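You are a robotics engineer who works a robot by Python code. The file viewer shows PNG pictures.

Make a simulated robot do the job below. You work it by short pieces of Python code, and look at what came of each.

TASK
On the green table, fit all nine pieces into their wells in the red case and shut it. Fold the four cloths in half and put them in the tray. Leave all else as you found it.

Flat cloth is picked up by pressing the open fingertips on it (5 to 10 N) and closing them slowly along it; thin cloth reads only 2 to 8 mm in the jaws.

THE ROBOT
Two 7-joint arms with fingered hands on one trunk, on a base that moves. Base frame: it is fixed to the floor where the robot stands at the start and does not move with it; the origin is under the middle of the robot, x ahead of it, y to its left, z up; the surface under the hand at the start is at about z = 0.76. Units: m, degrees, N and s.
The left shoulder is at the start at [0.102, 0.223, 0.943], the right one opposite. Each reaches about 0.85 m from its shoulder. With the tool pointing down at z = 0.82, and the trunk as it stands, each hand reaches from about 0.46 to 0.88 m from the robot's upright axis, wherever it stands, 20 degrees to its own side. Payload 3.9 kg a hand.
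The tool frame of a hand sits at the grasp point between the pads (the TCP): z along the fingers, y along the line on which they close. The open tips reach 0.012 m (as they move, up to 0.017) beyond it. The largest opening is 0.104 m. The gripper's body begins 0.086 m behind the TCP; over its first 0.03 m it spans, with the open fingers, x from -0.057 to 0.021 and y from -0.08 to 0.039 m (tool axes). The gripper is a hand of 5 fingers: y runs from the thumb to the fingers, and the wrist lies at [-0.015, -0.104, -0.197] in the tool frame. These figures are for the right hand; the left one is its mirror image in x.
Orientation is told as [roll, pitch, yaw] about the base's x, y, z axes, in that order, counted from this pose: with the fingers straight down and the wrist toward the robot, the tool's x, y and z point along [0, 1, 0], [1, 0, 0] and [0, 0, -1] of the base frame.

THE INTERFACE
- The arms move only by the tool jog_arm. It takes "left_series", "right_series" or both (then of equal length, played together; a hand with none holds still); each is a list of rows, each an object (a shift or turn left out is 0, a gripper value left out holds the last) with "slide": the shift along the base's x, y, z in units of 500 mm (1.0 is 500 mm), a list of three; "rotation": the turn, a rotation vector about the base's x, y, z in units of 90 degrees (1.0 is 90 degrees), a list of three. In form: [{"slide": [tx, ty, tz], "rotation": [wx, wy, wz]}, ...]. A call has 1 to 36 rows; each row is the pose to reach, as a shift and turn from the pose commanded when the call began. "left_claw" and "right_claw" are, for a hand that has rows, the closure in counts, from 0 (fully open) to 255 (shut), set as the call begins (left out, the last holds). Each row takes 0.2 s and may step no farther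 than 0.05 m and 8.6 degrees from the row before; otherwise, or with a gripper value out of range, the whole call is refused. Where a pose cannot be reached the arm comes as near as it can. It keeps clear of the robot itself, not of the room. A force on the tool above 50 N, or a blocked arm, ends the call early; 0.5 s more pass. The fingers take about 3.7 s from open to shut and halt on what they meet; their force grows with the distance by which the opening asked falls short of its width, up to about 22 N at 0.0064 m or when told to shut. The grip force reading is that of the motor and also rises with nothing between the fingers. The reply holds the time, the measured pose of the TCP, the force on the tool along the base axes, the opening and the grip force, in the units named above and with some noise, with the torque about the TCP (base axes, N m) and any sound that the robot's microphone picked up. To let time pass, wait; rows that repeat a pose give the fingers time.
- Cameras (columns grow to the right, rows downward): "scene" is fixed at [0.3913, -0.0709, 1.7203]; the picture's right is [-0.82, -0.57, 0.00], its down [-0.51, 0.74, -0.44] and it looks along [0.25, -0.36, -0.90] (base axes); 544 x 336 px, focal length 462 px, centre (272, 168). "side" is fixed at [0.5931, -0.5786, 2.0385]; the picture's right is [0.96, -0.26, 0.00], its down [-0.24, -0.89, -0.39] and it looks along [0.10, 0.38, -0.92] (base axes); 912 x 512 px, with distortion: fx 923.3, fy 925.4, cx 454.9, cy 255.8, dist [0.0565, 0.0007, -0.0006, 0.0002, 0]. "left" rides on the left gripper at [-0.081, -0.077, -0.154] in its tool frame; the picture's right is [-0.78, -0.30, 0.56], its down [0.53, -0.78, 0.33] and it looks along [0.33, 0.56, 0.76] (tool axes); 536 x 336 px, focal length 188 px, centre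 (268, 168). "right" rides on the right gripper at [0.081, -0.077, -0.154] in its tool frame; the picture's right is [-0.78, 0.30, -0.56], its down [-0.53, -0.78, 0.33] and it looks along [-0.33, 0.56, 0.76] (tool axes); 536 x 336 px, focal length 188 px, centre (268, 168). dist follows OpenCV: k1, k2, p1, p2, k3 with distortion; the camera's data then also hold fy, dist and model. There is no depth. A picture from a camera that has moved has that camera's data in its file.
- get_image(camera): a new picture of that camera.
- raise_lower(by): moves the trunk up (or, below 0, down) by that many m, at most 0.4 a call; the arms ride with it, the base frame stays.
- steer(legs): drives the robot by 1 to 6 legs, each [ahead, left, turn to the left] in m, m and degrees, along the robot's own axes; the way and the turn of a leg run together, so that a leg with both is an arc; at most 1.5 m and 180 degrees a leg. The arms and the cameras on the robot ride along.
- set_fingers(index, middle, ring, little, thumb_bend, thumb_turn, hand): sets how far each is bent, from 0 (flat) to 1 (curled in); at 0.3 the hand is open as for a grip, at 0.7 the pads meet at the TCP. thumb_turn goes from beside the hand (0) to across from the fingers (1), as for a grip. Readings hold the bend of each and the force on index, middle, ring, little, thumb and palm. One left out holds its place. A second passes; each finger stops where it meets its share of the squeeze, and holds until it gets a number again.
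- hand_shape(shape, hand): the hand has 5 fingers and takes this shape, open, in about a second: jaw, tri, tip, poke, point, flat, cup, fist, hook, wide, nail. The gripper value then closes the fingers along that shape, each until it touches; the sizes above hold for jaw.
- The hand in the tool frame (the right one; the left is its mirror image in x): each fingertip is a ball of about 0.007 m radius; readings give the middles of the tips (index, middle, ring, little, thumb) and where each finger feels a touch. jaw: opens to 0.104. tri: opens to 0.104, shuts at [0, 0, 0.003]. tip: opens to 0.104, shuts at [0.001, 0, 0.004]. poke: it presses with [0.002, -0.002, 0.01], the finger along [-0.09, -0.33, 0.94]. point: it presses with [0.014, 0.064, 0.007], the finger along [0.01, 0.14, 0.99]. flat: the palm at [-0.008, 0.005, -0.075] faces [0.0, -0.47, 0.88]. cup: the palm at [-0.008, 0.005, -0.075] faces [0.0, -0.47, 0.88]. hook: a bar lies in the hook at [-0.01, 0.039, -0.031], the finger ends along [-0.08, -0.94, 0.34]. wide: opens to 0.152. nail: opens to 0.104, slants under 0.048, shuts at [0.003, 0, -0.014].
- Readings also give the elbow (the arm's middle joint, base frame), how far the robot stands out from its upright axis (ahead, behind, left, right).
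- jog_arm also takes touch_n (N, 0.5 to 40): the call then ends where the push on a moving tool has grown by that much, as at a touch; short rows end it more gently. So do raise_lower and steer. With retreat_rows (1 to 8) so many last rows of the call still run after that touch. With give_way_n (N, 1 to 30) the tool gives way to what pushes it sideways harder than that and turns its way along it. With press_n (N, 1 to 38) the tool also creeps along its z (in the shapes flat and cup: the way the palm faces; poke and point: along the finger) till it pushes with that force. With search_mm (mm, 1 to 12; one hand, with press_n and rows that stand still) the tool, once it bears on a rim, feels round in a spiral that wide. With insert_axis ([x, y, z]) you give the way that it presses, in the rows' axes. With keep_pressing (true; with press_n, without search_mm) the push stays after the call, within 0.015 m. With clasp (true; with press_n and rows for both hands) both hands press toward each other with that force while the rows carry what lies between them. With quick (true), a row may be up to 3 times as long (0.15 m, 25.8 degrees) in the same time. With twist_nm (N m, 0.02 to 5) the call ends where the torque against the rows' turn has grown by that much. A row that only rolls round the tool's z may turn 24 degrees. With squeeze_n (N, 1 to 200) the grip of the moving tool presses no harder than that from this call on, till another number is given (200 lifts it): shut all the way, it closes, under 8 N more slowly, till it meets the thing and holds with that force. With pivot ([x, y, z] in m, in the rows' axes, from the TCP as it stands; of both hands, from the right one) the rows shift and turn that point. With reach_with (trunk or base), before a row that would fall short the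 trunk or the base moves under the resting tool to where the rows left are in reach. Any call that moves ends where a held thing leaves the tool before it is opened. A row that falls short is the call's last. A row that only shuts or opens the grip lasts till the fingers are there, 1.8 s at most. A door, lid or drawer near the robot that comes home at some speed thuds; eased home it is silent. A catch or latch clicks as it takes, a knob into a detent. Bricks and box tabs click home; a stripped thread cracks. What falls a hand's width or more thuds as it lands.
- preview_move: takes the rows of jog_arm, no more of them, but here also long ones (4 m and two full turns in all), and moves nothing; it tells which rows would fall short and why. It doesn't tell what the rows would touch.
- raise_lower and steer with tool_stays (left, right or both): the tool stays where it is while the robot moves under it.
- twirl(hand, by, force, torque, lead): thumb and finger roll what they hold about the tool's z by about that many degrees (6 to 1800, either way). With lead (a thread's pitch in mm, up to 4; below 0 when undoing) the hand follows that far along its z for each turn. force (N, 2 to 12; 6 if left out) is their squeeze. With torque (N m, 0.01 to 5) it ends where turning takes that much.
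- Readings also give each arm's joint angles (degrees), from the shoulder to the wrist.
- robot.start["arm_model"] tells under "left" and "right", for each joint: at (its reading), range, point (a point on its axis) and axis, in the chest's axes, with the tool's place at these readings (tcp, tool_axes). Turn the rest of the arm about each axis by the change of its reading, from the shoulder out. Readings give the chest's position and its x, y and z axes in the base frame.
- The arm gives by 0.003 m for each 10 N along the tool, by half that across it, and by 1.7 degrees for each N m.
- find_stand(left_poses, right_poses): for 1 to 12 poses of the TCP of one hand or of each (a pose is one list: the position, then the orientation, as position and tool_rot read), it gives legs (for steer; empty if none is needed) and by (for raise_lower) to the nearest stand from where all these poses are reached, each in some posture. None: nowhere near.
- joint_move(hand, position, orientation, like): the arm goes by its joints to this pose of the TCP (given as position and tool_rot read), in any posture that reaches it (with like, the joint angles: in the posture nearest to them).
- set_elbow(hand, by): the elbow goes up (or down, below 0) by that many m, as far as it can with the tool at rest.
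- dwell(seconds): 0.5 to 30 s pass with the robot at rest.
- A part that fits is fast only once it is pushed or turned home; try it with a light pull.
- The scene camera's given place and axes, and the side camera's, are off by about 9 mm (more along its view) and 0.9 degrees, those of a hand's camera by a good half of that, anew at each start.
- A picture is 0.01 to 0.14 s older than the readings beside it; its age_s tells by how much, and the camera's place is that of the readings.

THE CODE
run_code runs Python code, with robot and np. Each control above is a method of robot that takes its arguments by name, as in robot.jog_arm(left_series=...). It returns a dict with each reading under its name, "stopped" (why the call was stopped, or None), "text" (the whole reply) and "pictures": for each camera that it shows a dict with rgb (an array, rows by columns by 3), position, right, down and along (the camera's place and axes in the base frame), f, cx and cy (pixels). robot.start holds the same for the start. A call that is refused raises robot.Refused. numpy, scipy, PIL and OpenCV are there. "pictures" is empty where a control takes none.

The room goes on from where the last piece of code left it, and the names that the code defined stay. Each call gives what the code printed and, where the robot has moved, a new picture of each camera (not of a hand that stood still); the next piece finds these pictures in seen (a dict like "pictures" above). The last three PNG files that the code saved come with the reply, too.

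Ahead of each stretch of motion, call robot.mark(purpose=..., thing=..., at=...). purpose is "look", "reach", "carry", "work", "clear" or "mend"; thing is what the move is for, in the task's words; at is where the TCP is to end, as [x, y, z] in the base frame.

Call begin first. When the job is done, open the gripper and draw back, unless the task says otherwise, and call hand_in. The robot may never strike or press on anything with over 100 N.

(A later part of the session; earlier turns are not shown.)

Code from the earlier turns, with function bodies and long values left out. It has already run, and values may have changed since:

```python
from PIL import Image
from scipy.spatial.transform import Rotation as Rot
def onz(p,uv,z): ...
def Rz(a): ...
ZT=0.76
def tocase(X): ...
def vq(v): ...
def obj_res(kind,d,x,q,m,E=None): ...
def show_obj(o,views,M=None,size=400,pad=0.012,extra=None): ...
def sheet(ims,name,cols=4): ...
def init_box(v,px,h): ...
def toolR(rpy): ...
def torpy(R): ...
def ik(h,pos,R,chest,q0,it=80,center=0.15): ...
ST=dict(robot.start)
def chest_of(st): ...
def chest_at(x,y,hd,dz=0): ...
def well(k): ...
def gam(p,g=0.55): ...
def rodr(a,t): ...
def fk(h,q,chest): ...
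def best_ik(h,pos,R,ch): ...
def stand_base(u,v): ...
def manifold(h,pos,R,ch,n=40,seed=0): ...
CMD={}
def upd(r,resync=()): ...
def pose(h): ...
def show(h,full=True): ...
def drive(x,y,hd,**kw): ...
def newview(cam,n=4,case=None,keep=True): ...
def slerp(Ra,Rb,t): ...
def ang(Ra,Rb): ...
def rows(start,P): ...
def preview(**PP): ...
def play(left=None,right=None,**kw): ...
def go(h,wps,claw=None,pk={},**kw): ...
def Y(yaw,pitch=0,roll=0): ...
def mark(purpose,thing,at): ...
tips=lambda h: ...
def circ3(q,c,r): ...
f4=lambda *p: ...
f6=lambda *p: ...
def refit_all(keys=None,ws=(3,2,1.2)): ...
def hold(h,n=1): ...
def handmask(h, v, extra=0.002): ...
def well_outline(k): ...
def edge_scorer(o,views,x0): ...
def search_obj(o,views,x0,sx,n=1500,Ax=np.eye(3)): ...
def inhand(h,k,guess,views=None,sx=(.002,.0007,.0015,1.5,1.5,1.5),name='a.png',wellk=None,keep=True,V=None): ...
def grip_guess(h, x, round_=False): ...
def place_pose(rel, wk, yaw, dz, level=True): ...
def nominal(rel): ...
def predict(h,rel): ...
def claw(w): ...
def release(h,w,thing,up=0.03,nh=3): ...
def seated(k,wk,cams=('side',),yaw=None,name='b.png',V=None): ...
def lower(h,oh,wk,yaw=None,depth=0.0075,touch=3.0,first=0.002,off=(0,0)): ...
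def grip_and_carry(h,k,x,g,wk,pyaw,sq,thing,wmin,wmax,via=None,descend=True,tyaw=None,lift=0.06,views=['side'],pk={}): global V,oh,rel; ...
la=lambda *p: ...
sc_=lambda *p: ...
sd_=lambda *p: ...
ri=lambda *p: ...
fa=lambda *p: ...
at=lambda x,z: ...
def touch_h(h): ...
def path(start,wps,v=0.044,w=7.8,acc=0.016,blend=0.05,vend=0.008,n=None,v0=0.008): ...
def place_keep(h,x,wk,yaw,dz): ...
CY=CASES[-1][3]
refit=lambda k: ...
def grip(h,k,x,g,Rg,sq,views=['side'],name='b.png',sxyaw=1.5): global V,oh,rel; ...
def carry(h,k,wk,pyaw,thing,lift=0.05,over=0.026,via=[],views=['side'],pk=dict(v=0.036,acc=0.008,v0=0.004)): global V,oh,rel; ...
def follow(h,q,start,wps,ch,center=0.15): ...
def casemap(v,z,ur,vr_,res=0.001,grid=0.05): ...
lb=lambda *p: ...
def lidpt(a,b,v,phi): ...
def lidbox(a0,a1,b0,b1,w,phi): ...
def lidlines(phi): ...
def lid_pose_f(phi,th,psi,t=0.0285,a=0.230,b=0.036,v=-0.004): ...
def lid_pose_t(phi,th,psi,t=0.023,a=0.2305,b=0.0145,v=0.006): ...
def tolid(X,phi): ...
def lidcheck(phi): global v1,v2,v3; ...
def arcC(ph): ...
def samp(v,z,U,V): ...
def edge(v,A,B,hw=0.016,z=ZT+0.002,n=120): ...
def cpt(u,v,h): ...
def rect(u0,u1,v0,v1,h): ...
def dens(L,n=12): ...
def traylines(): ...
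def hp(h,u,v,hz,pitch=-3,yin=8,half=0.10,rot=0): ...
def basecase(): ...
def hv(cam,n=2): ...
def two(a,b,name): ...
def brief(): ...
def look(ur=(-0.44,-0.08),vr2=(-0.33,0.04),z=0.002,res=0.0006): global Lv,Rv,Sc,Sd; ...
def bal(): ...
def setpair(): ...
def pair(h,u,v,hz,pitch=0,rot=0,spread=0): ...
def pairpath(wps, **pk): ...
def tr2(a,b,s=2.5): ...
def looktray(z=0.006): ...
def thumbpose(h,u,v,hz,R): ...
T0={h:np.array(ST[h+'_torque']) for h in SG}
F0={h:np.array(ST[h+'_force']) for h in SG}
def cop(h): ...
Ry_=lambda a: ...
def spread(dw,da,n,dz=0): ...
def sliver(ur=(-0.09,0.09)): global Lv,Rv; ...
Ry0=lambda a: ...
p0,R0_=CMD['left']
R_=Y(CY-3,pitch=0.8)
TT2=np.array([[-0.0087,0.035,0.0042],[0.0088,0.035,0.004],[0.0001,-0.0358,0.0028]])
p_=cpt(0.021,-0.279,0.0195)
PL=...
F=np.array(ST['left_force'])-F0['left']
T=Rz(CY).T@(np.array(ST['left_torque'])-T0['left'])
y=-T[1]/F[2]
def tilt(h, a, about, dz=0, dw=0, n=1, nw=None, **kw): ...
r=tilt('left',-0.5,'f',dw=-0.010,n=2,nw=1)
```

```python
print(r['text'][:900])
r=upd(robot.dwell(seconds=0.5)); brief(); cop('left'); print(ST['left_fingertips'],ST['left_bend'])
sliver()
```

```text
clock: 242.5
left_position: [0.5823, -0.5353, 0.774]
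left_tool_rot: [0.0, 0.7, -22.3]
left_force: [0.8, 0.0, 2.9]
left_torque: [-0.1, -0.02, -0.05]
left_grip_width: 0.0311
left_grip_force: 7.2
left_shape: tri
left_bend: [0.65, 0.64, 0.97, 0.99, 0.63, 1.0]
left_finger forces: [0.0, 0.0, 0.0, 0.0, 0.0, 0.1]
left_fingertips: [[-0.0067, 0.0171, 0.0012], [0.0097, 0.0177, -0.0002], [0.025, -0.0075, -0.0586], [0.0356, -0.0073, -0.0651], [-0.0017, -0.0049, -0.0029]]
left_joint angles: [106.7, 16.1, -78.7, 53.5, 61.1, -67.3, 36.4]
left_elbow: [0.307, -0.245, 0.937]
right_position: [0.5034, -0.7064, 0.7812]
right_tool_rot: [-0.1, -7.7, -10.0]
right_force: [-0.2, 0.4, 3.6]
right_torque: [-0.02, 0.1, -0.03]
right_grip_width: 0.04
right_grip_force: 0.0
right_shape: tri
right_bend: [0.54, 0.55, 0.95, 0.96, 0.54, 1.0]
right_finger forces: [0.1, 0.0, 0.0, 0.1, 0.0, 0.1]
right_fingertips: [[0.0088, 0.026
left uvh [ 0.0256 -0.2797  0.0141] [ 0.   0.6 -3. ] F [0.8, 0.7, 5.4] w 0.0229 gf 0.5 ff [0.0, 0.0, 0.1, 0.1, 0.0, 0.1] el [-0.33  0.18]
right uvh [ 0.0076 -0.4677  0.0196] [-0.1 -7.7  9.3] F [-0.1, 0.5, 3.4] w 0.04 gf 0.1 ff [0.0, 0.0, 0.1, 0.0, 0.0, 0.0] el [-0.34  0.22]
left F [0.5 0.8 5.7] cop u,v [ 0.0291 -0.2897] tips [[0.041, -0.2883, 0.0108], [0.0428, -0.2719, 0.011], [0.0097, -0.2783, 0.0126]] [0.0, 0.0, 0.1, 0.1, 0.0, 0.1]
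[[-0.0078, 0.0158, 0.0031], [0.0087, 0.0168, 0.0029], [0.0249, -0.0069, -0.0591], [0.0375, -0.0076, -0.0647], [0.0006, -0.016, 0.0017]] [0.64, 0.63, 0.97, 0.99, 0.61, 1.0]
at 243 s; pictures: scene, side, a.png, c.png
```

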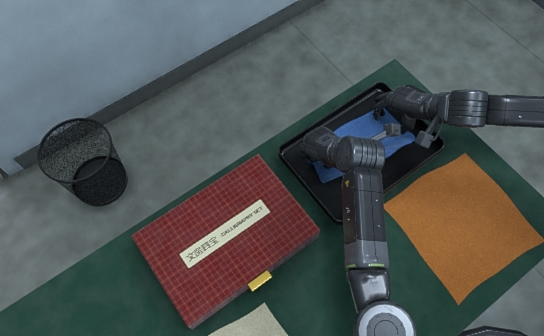

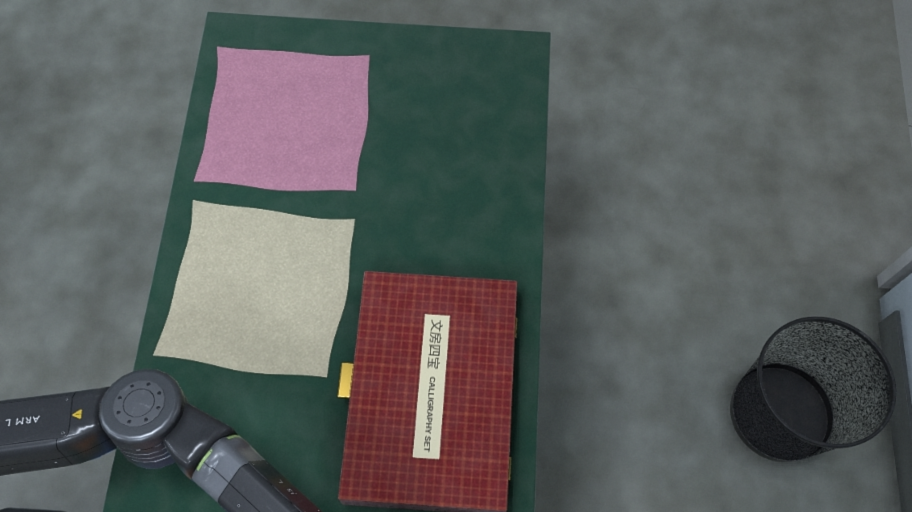

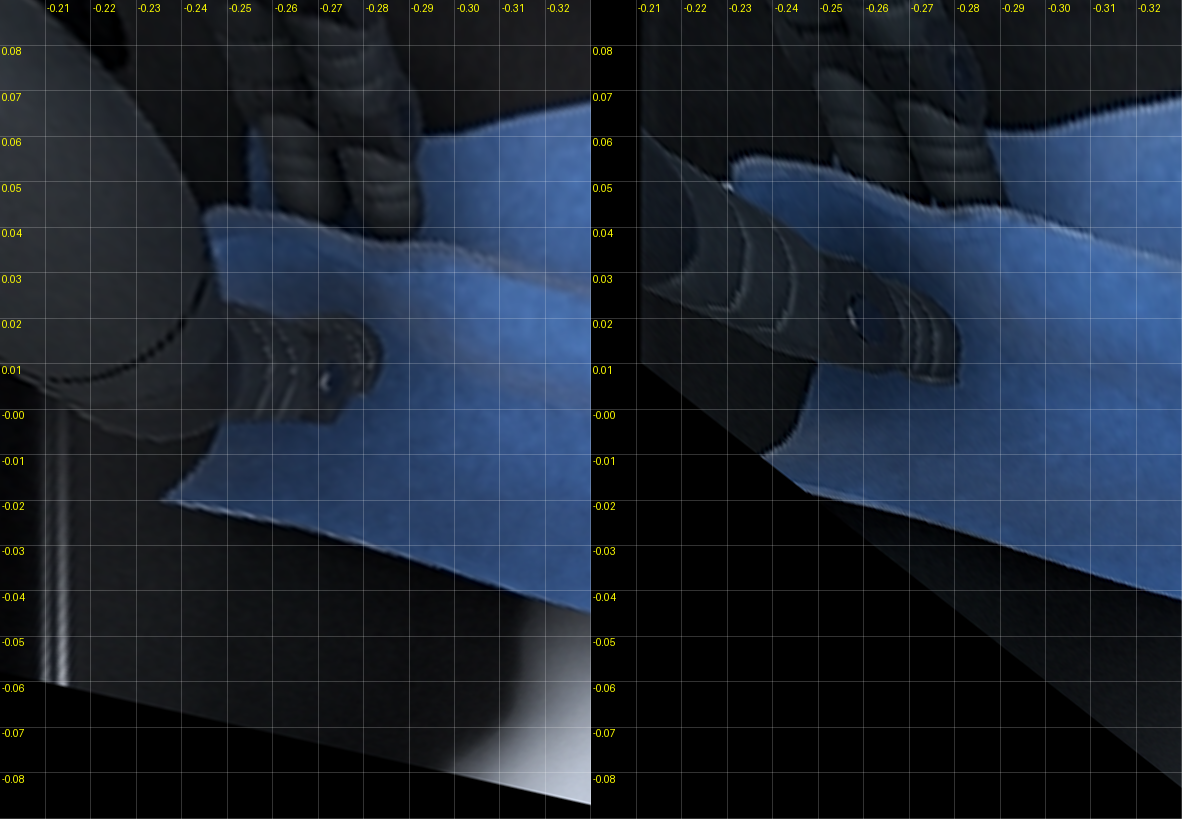

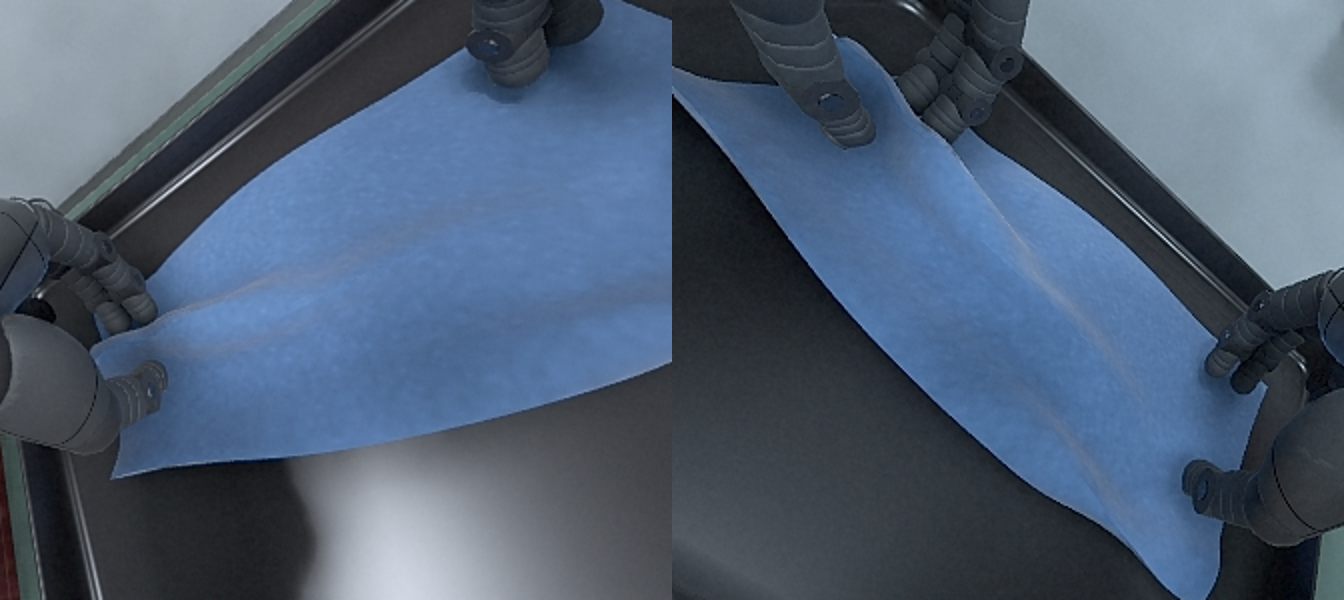

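```python
Lv,Rv=hv('left',6),hv('right',6); Sc=hv('scene',6)
two(Image.fromarray(gam(Lv['p'],0.55)['rgb']).crop((225,165,305,280)).resize((640,920),Image.BICUBIC),Image.fromarray(gam(Rv['p'],0.55)['rgb']).crop((50,0,165,110)).resize((690,660),Image.BICUBIC),'c.png')
Image.fromarray(gam(Sc['p'],0.55)['rgb']).crop((275,100,425,210)).resize((1200,880),Image.BICUBIC).save('b.png')
```

```text
at 243 s; pictures: c.png, b.png
```

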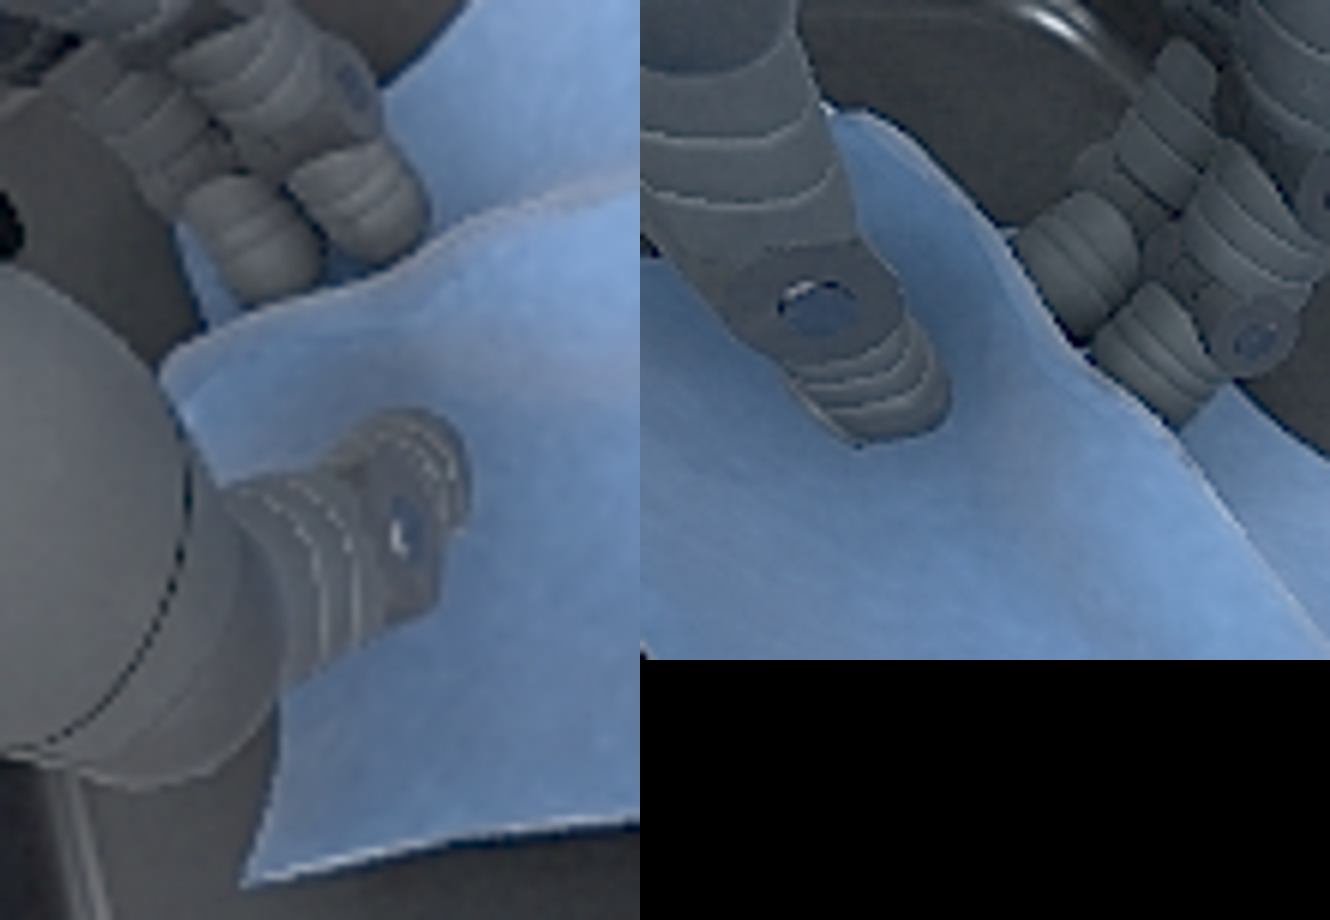

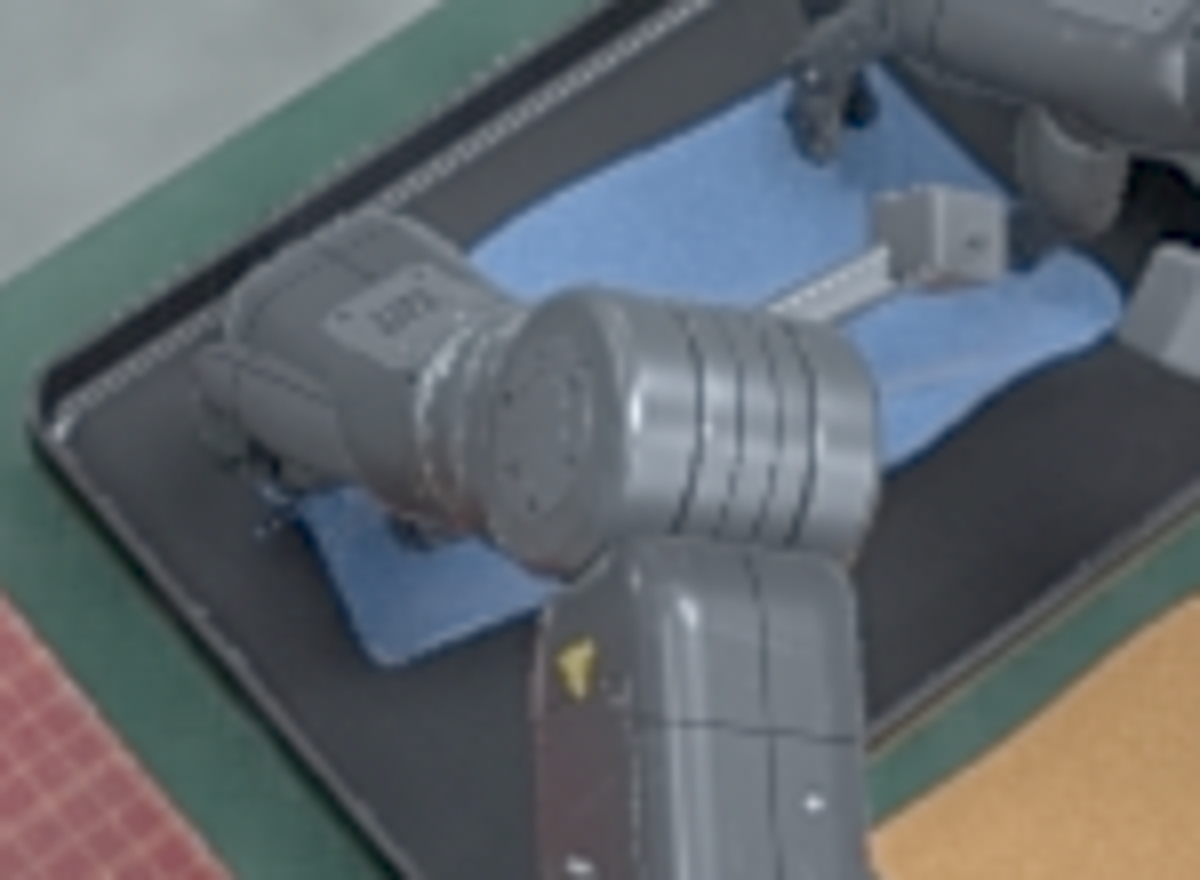

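```python
print(np.round(tocase(onz(vq(Sc),np.array([308,165.6]),ZT+0.005)),4))
r=tilt('left',-7.5,'t',dz=0.0003,n=3,nw=2,left_claw=claw(0.022)); brief(); cop('left')
def zoom():
    global Lv,Rv,Sc
    sliver(); Sc=hv('scene',4)
    two(Image.fromarray(gam(Lv['p'],0.55)['rgb']).crop((215,145,315,290)).resize((600,870),Image.BICUBIC),Image.fromarray(gam(Sc['p'],0.55)['rgb']).crop((280,110,380,210)).resize((700,700),Image.BICUBIC),'b.png')
zoom()
```

```text
[ 0.0366 -0.2482 -0.013 ]
TEXT: ["left joints allow a turn about the tool's z of: [60.0, -70.0]"]
left uvh [ 0.025  -0.2806  0.0169] [ 0.  -6.9 -3.1] F [0.7, 0.4, 5.9] w 0.0215 gf 0.0 ff [0.0, 0.0, 0.0, 0.0, 0.1, 0.0] el [-0.34  0.17]
right uvh [ 0.0076 -0.4677  0.0196] [-0.1 -7.7  9.3] F [-0.1, 0.5, 3.3] w 0.04 gf 0.1 ff [0.0, 0.1, 0.0, 0.0, 0.0, 0.0] el [-0.34  0.22]
left F [0.5 0.5 6.2] cop u,v [ 0.0047 -0.286 ] tips [[0.0422, -0.2908, 0.0157], [0.0443, -0.2732, 0.0153], [0.0084, -0.2798, 0.0123]] [0.0, 0.0, 0.0, 0.0, 0.1, 0.0]
at 245 s; pictures: scene, left, side, a.png, c.png, b.png
```

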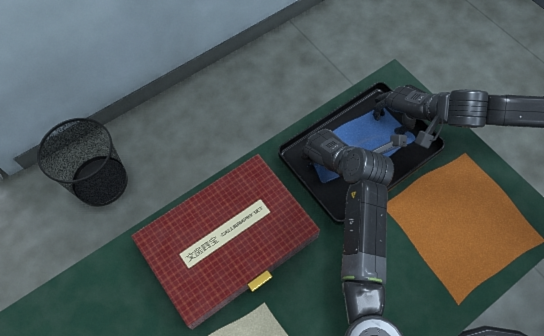

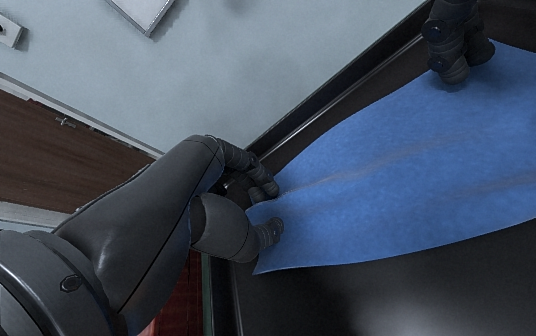

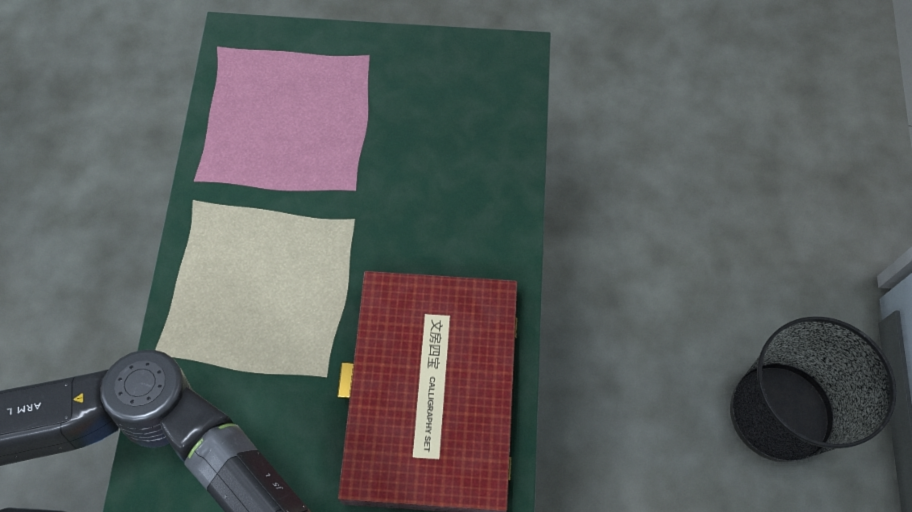

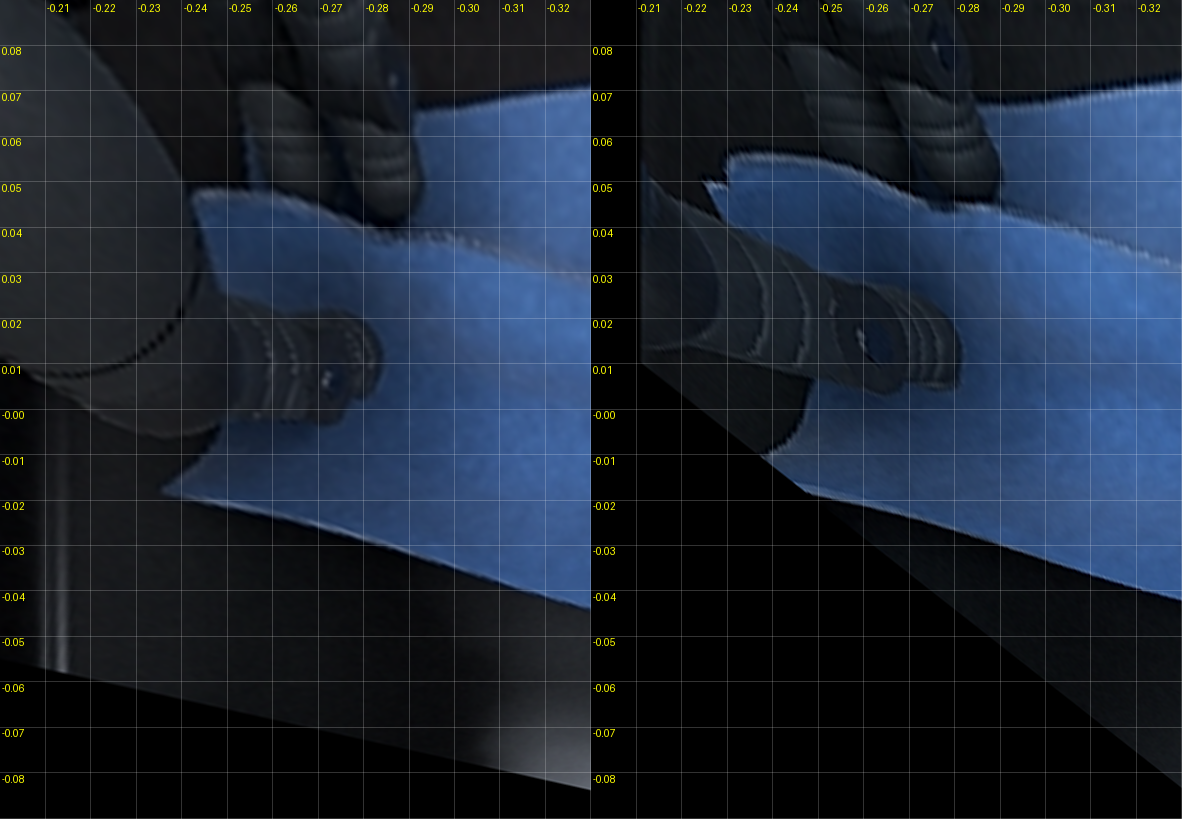

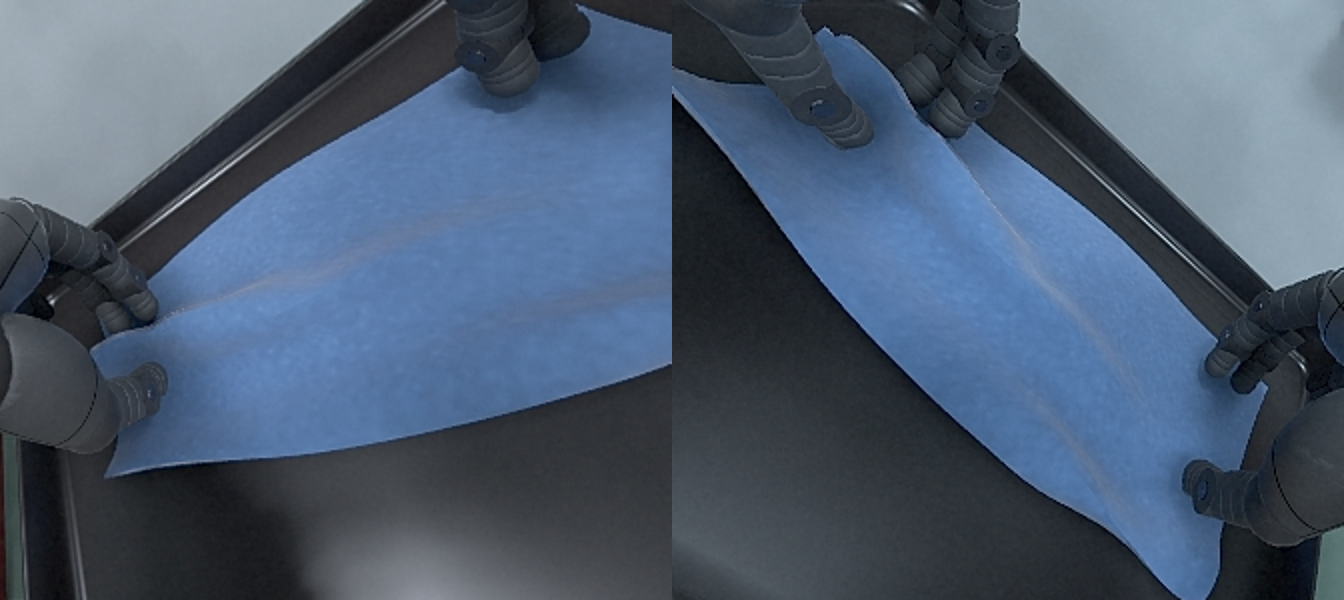

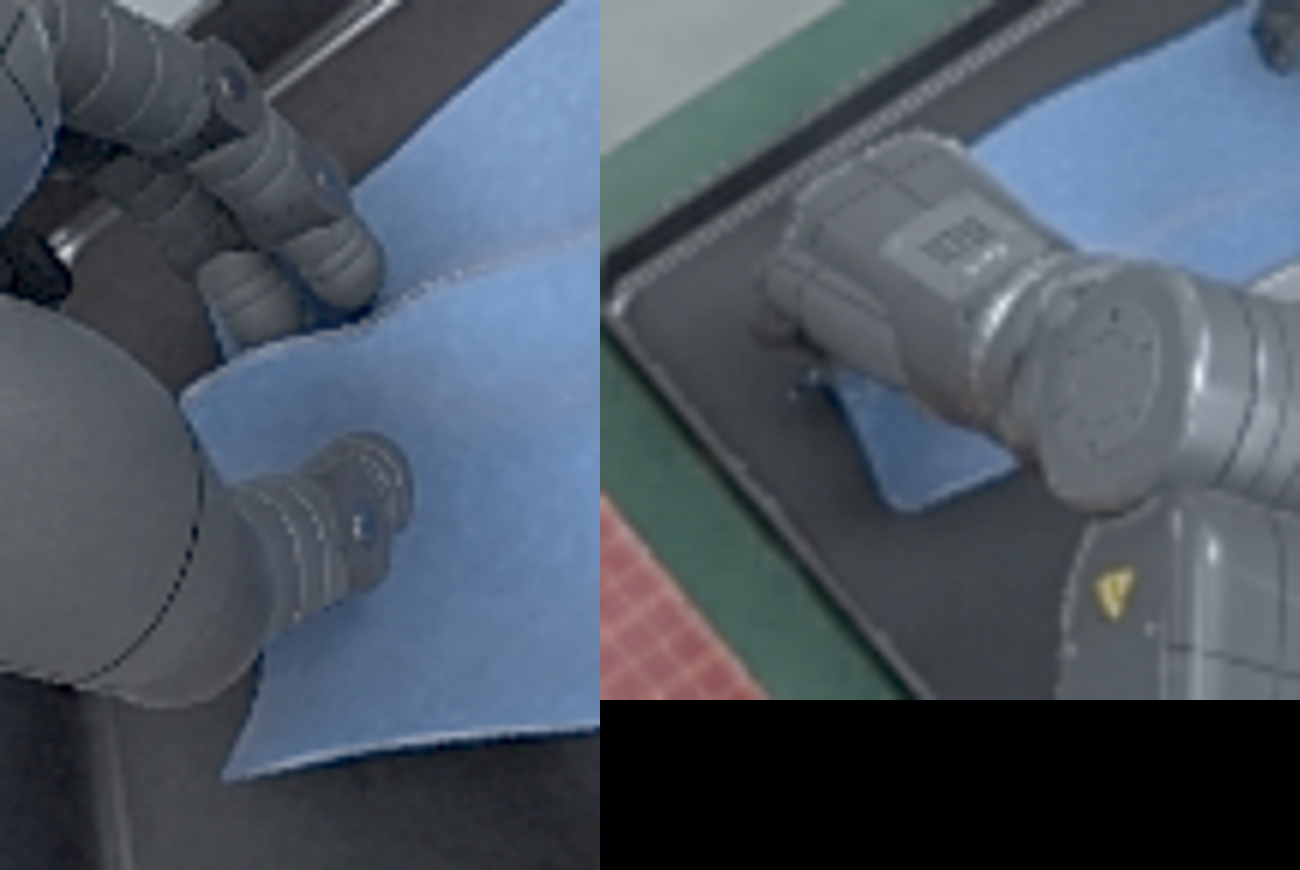

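```python
r=tilt('left',7.3,'t',dz=0.0,n=2,nw=2); cop('left')
r=tilt('left',0.0,'f',dw=0.034,n=7); brief(); cop('left')
zoom()
```

```text
TEXT: ["left joints allow a turn about the tool's z of: [50.0, -50.0]"]
left F [1.6 0.  7.4] cop u,v [ 0.0035 -0.2811] tips [[0.0431, -0.2904, 0.0119], [0.0451, -0.2728, 0.0113], [0.0059, -0.2789, 0.0118]] [0.0, 0.0, 0.1, 0.0, 0.1, 0.0]
TEXT: ["left joints allow a turn about the tool's z of: [60.0, -60.0]"]
left uvh [ 0.0089 -0.2797  0.0139] [ 0.   0.4 -2.8] F [1.6, 0.2, 5.3] w 0.0226 gf 1.9 ff [0.1, 0.1, 0.0, 0.1, 0.0, 0.1] el [-0.33  0.17]
right uvh [ 0.0075 -0.4678  0.0195] [-0.2 -7.7  9.3] F [-0.5, 0.1, 2.7] w 0.04 gf 0.1 ff [0.0, 0.1, 0.1, 0.1, 0.0, 0.1] el [-0.34  0.22]
left F [1.4 0.6 5.6] cop u,v [ 0.0164 -0.2903] tips [[0.0239, -0.2885, 0.011], [0.0226, -0.271, 0.0112], [-0.0083, -0.2784, 0.0119]] [0.1, 0.1, 0.0, 0.1, 0.0, 0.1]
at 248 s; pictures: scene, left, side, a.png, c.png, b.png
```

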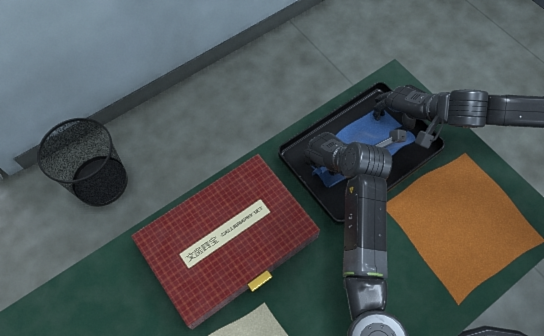

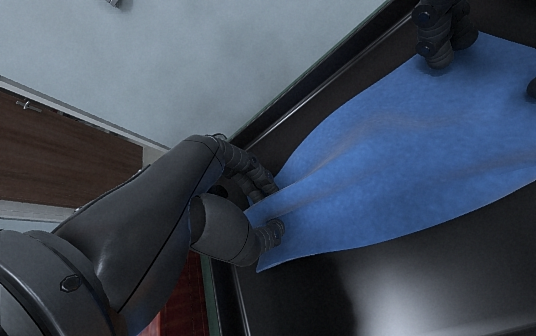

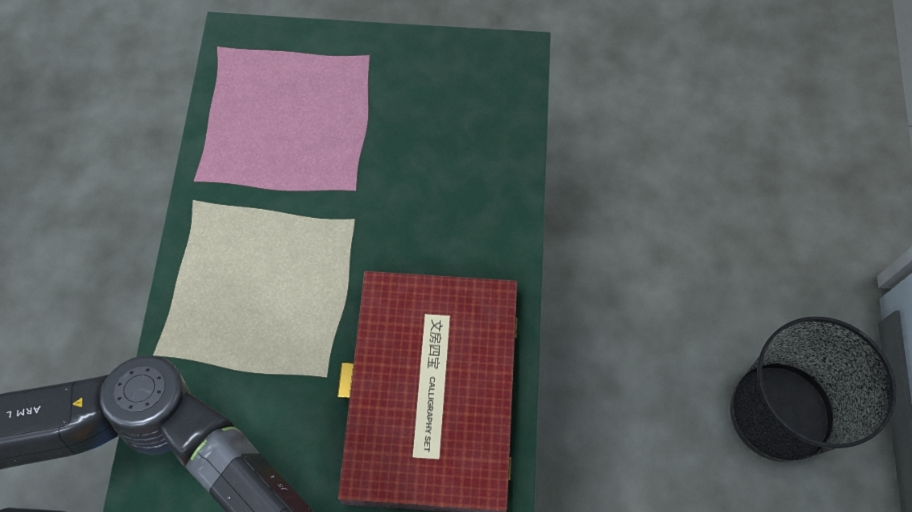

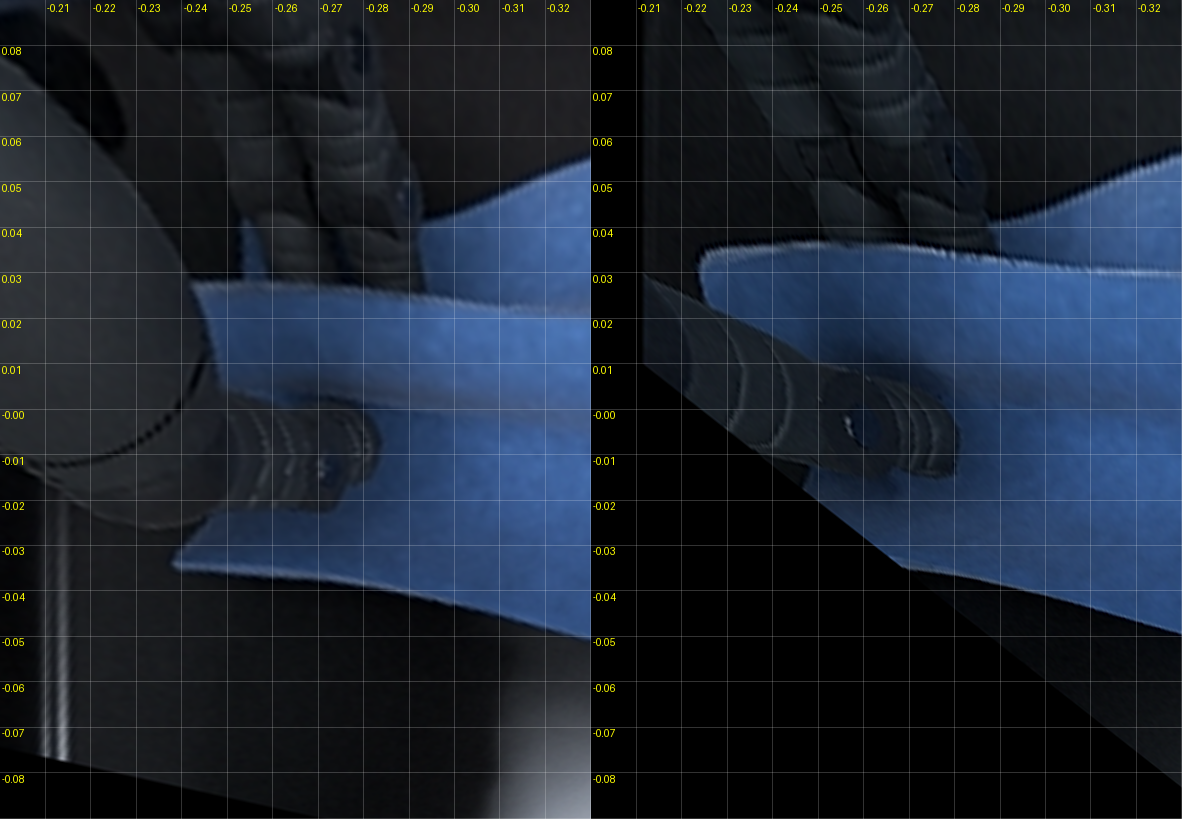

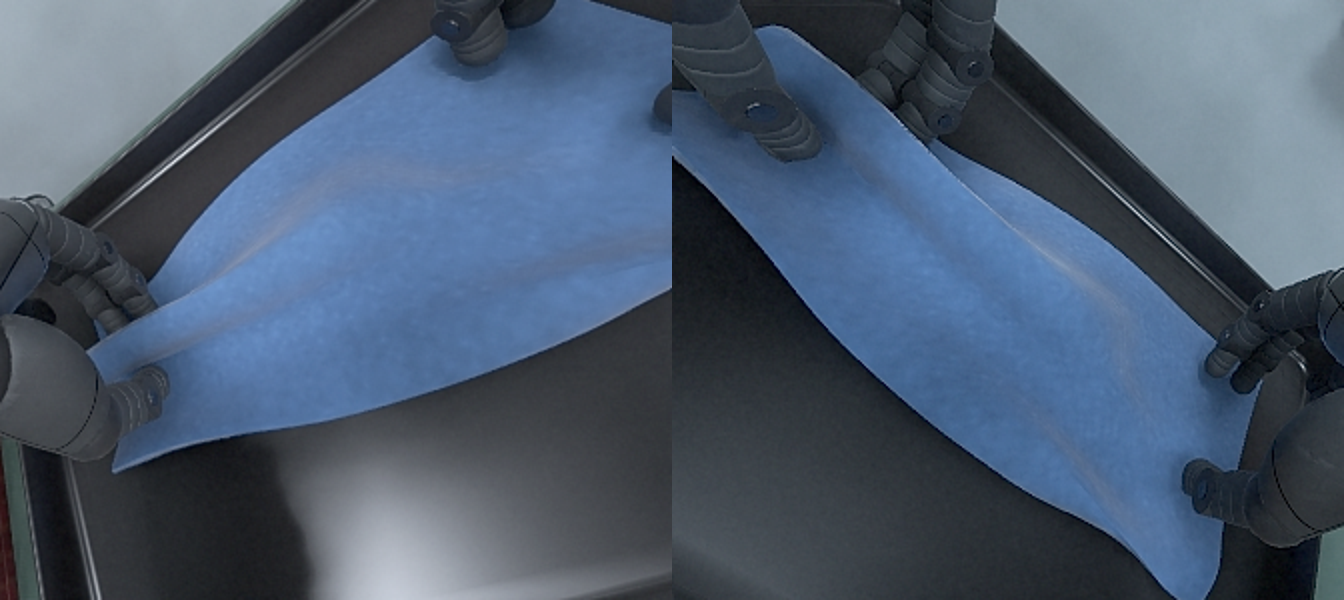

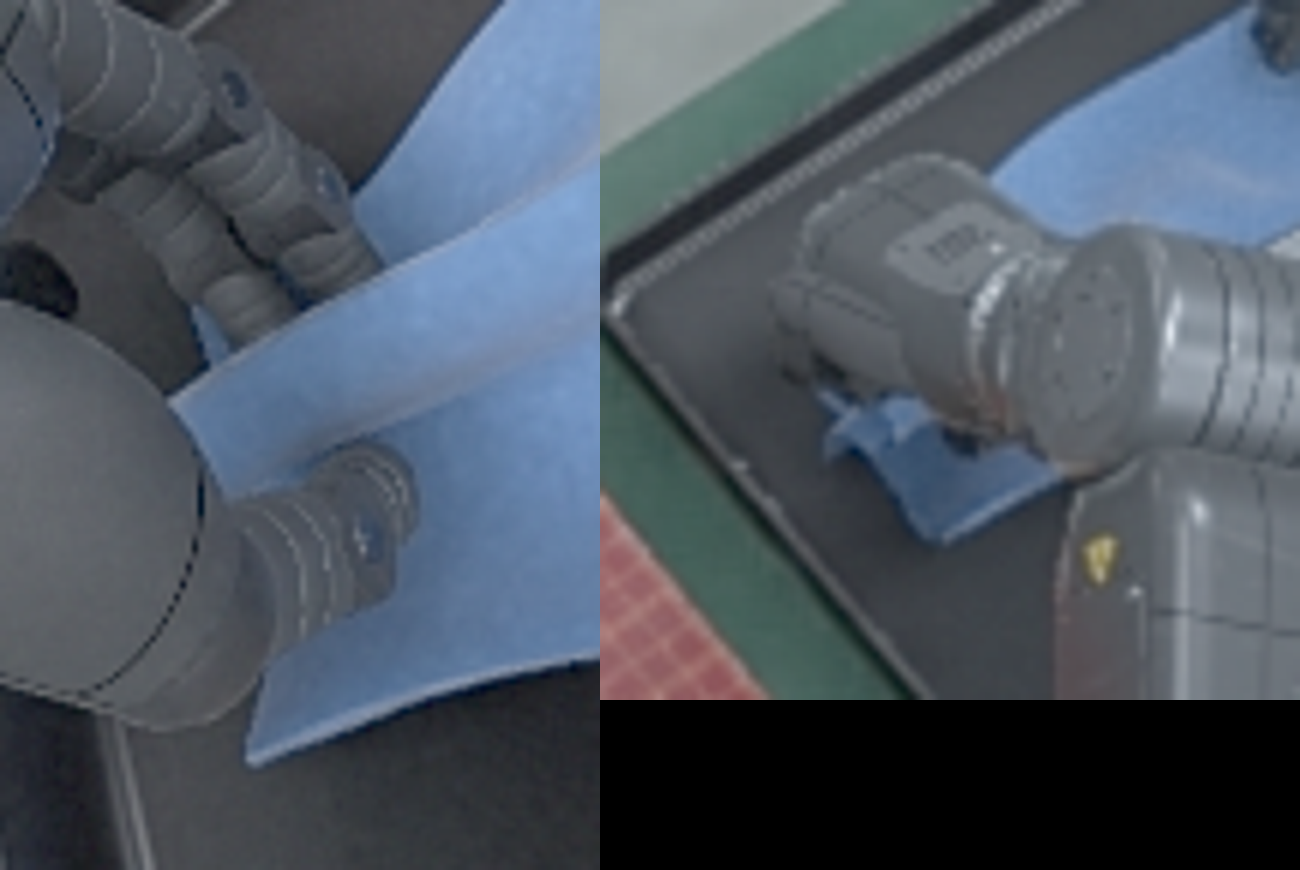

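```python
print(ST['left_bend'],ST['left_grip_width'])
r=play(left=hold('left',2),press_n=3); brief(); cop('left')
r=play(left=hold('left',2),left_claw=claw(0.054),press_n=3); brief(); cop('left'); print(ST['clock'])
zoom()
```

```text
[0.64, 0.66, 1.0, 1.0, 0.6, 1.0] 0.0226
TEXT: ["left joints allow a turn about the tool's z of: [60.0, -60.0]"]
left uvh [ 0.0091 -0.2796  0.0144] [-0.   0.6 -2.8] F [0.6, -0.2, 3.6] w 0.0207 gf 0.3 ff [0.0, 0.0, 0.1, 0.0, 0.0, 0.0] el [-0.33  0.17]
right uvh [ 0.0076 -0.4678  0.0194] [-0.1 -7.7  9.3] F [-0.3, 0.3, 3.2] w 0.0403 gf 0.1 ff [0.1, 0.1, 0.0, 0.0, 0.0, 0.0] el [-0.34  0.22]
left F [ 0.6 -0.1  3.9] cop u,v [-0.0023 -0.2782] tips [[0.0233, -0.2882, 0.0104], [0.0228, -0.271, 0.0117], [-0.0096, -0.2782, 0.0114]] [0.0, 0.0, 0.1, 0.0, 0.0, 0.0]
TEXT: ["left joints allow a turn about the tool's z of: [60.0, -60.0]"]
left uvh [ 0.0089 -0.2795  0.0145] [-0.   0.6 -2.8] F [0.6, 0.0, 3.2] w 0.0207 gf 0.2 ff [0.0, 0.0, 0.0, 0.0, 0.0, 0.0] el [-0.33  0.17]
right uvh [ 0.0074 -0.4676  0.02  ] [-0.1 -7.7  9.3] F [-0.5, 0.3, 4.2] w 0.0381 gf 0.0 ff [0.0, 0.0, 0.0, 0.0, 0.0, 0.0] el [-0.34  0.22]
left F [0.5 0.1 3.5] cop u,v [-0.0036 -0.287 ] tips [[0.0232, -0.2881, 0.0105], [0.0226, -0.2709, 0.0118], [-0.0098, -0.2781, 0.0115]] [0.0, 0.0, 0.0, 0.0, 0.0, 0.0]
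249.1
at 249 s; pictures: scene, side, a.png, c.png, b.png
```

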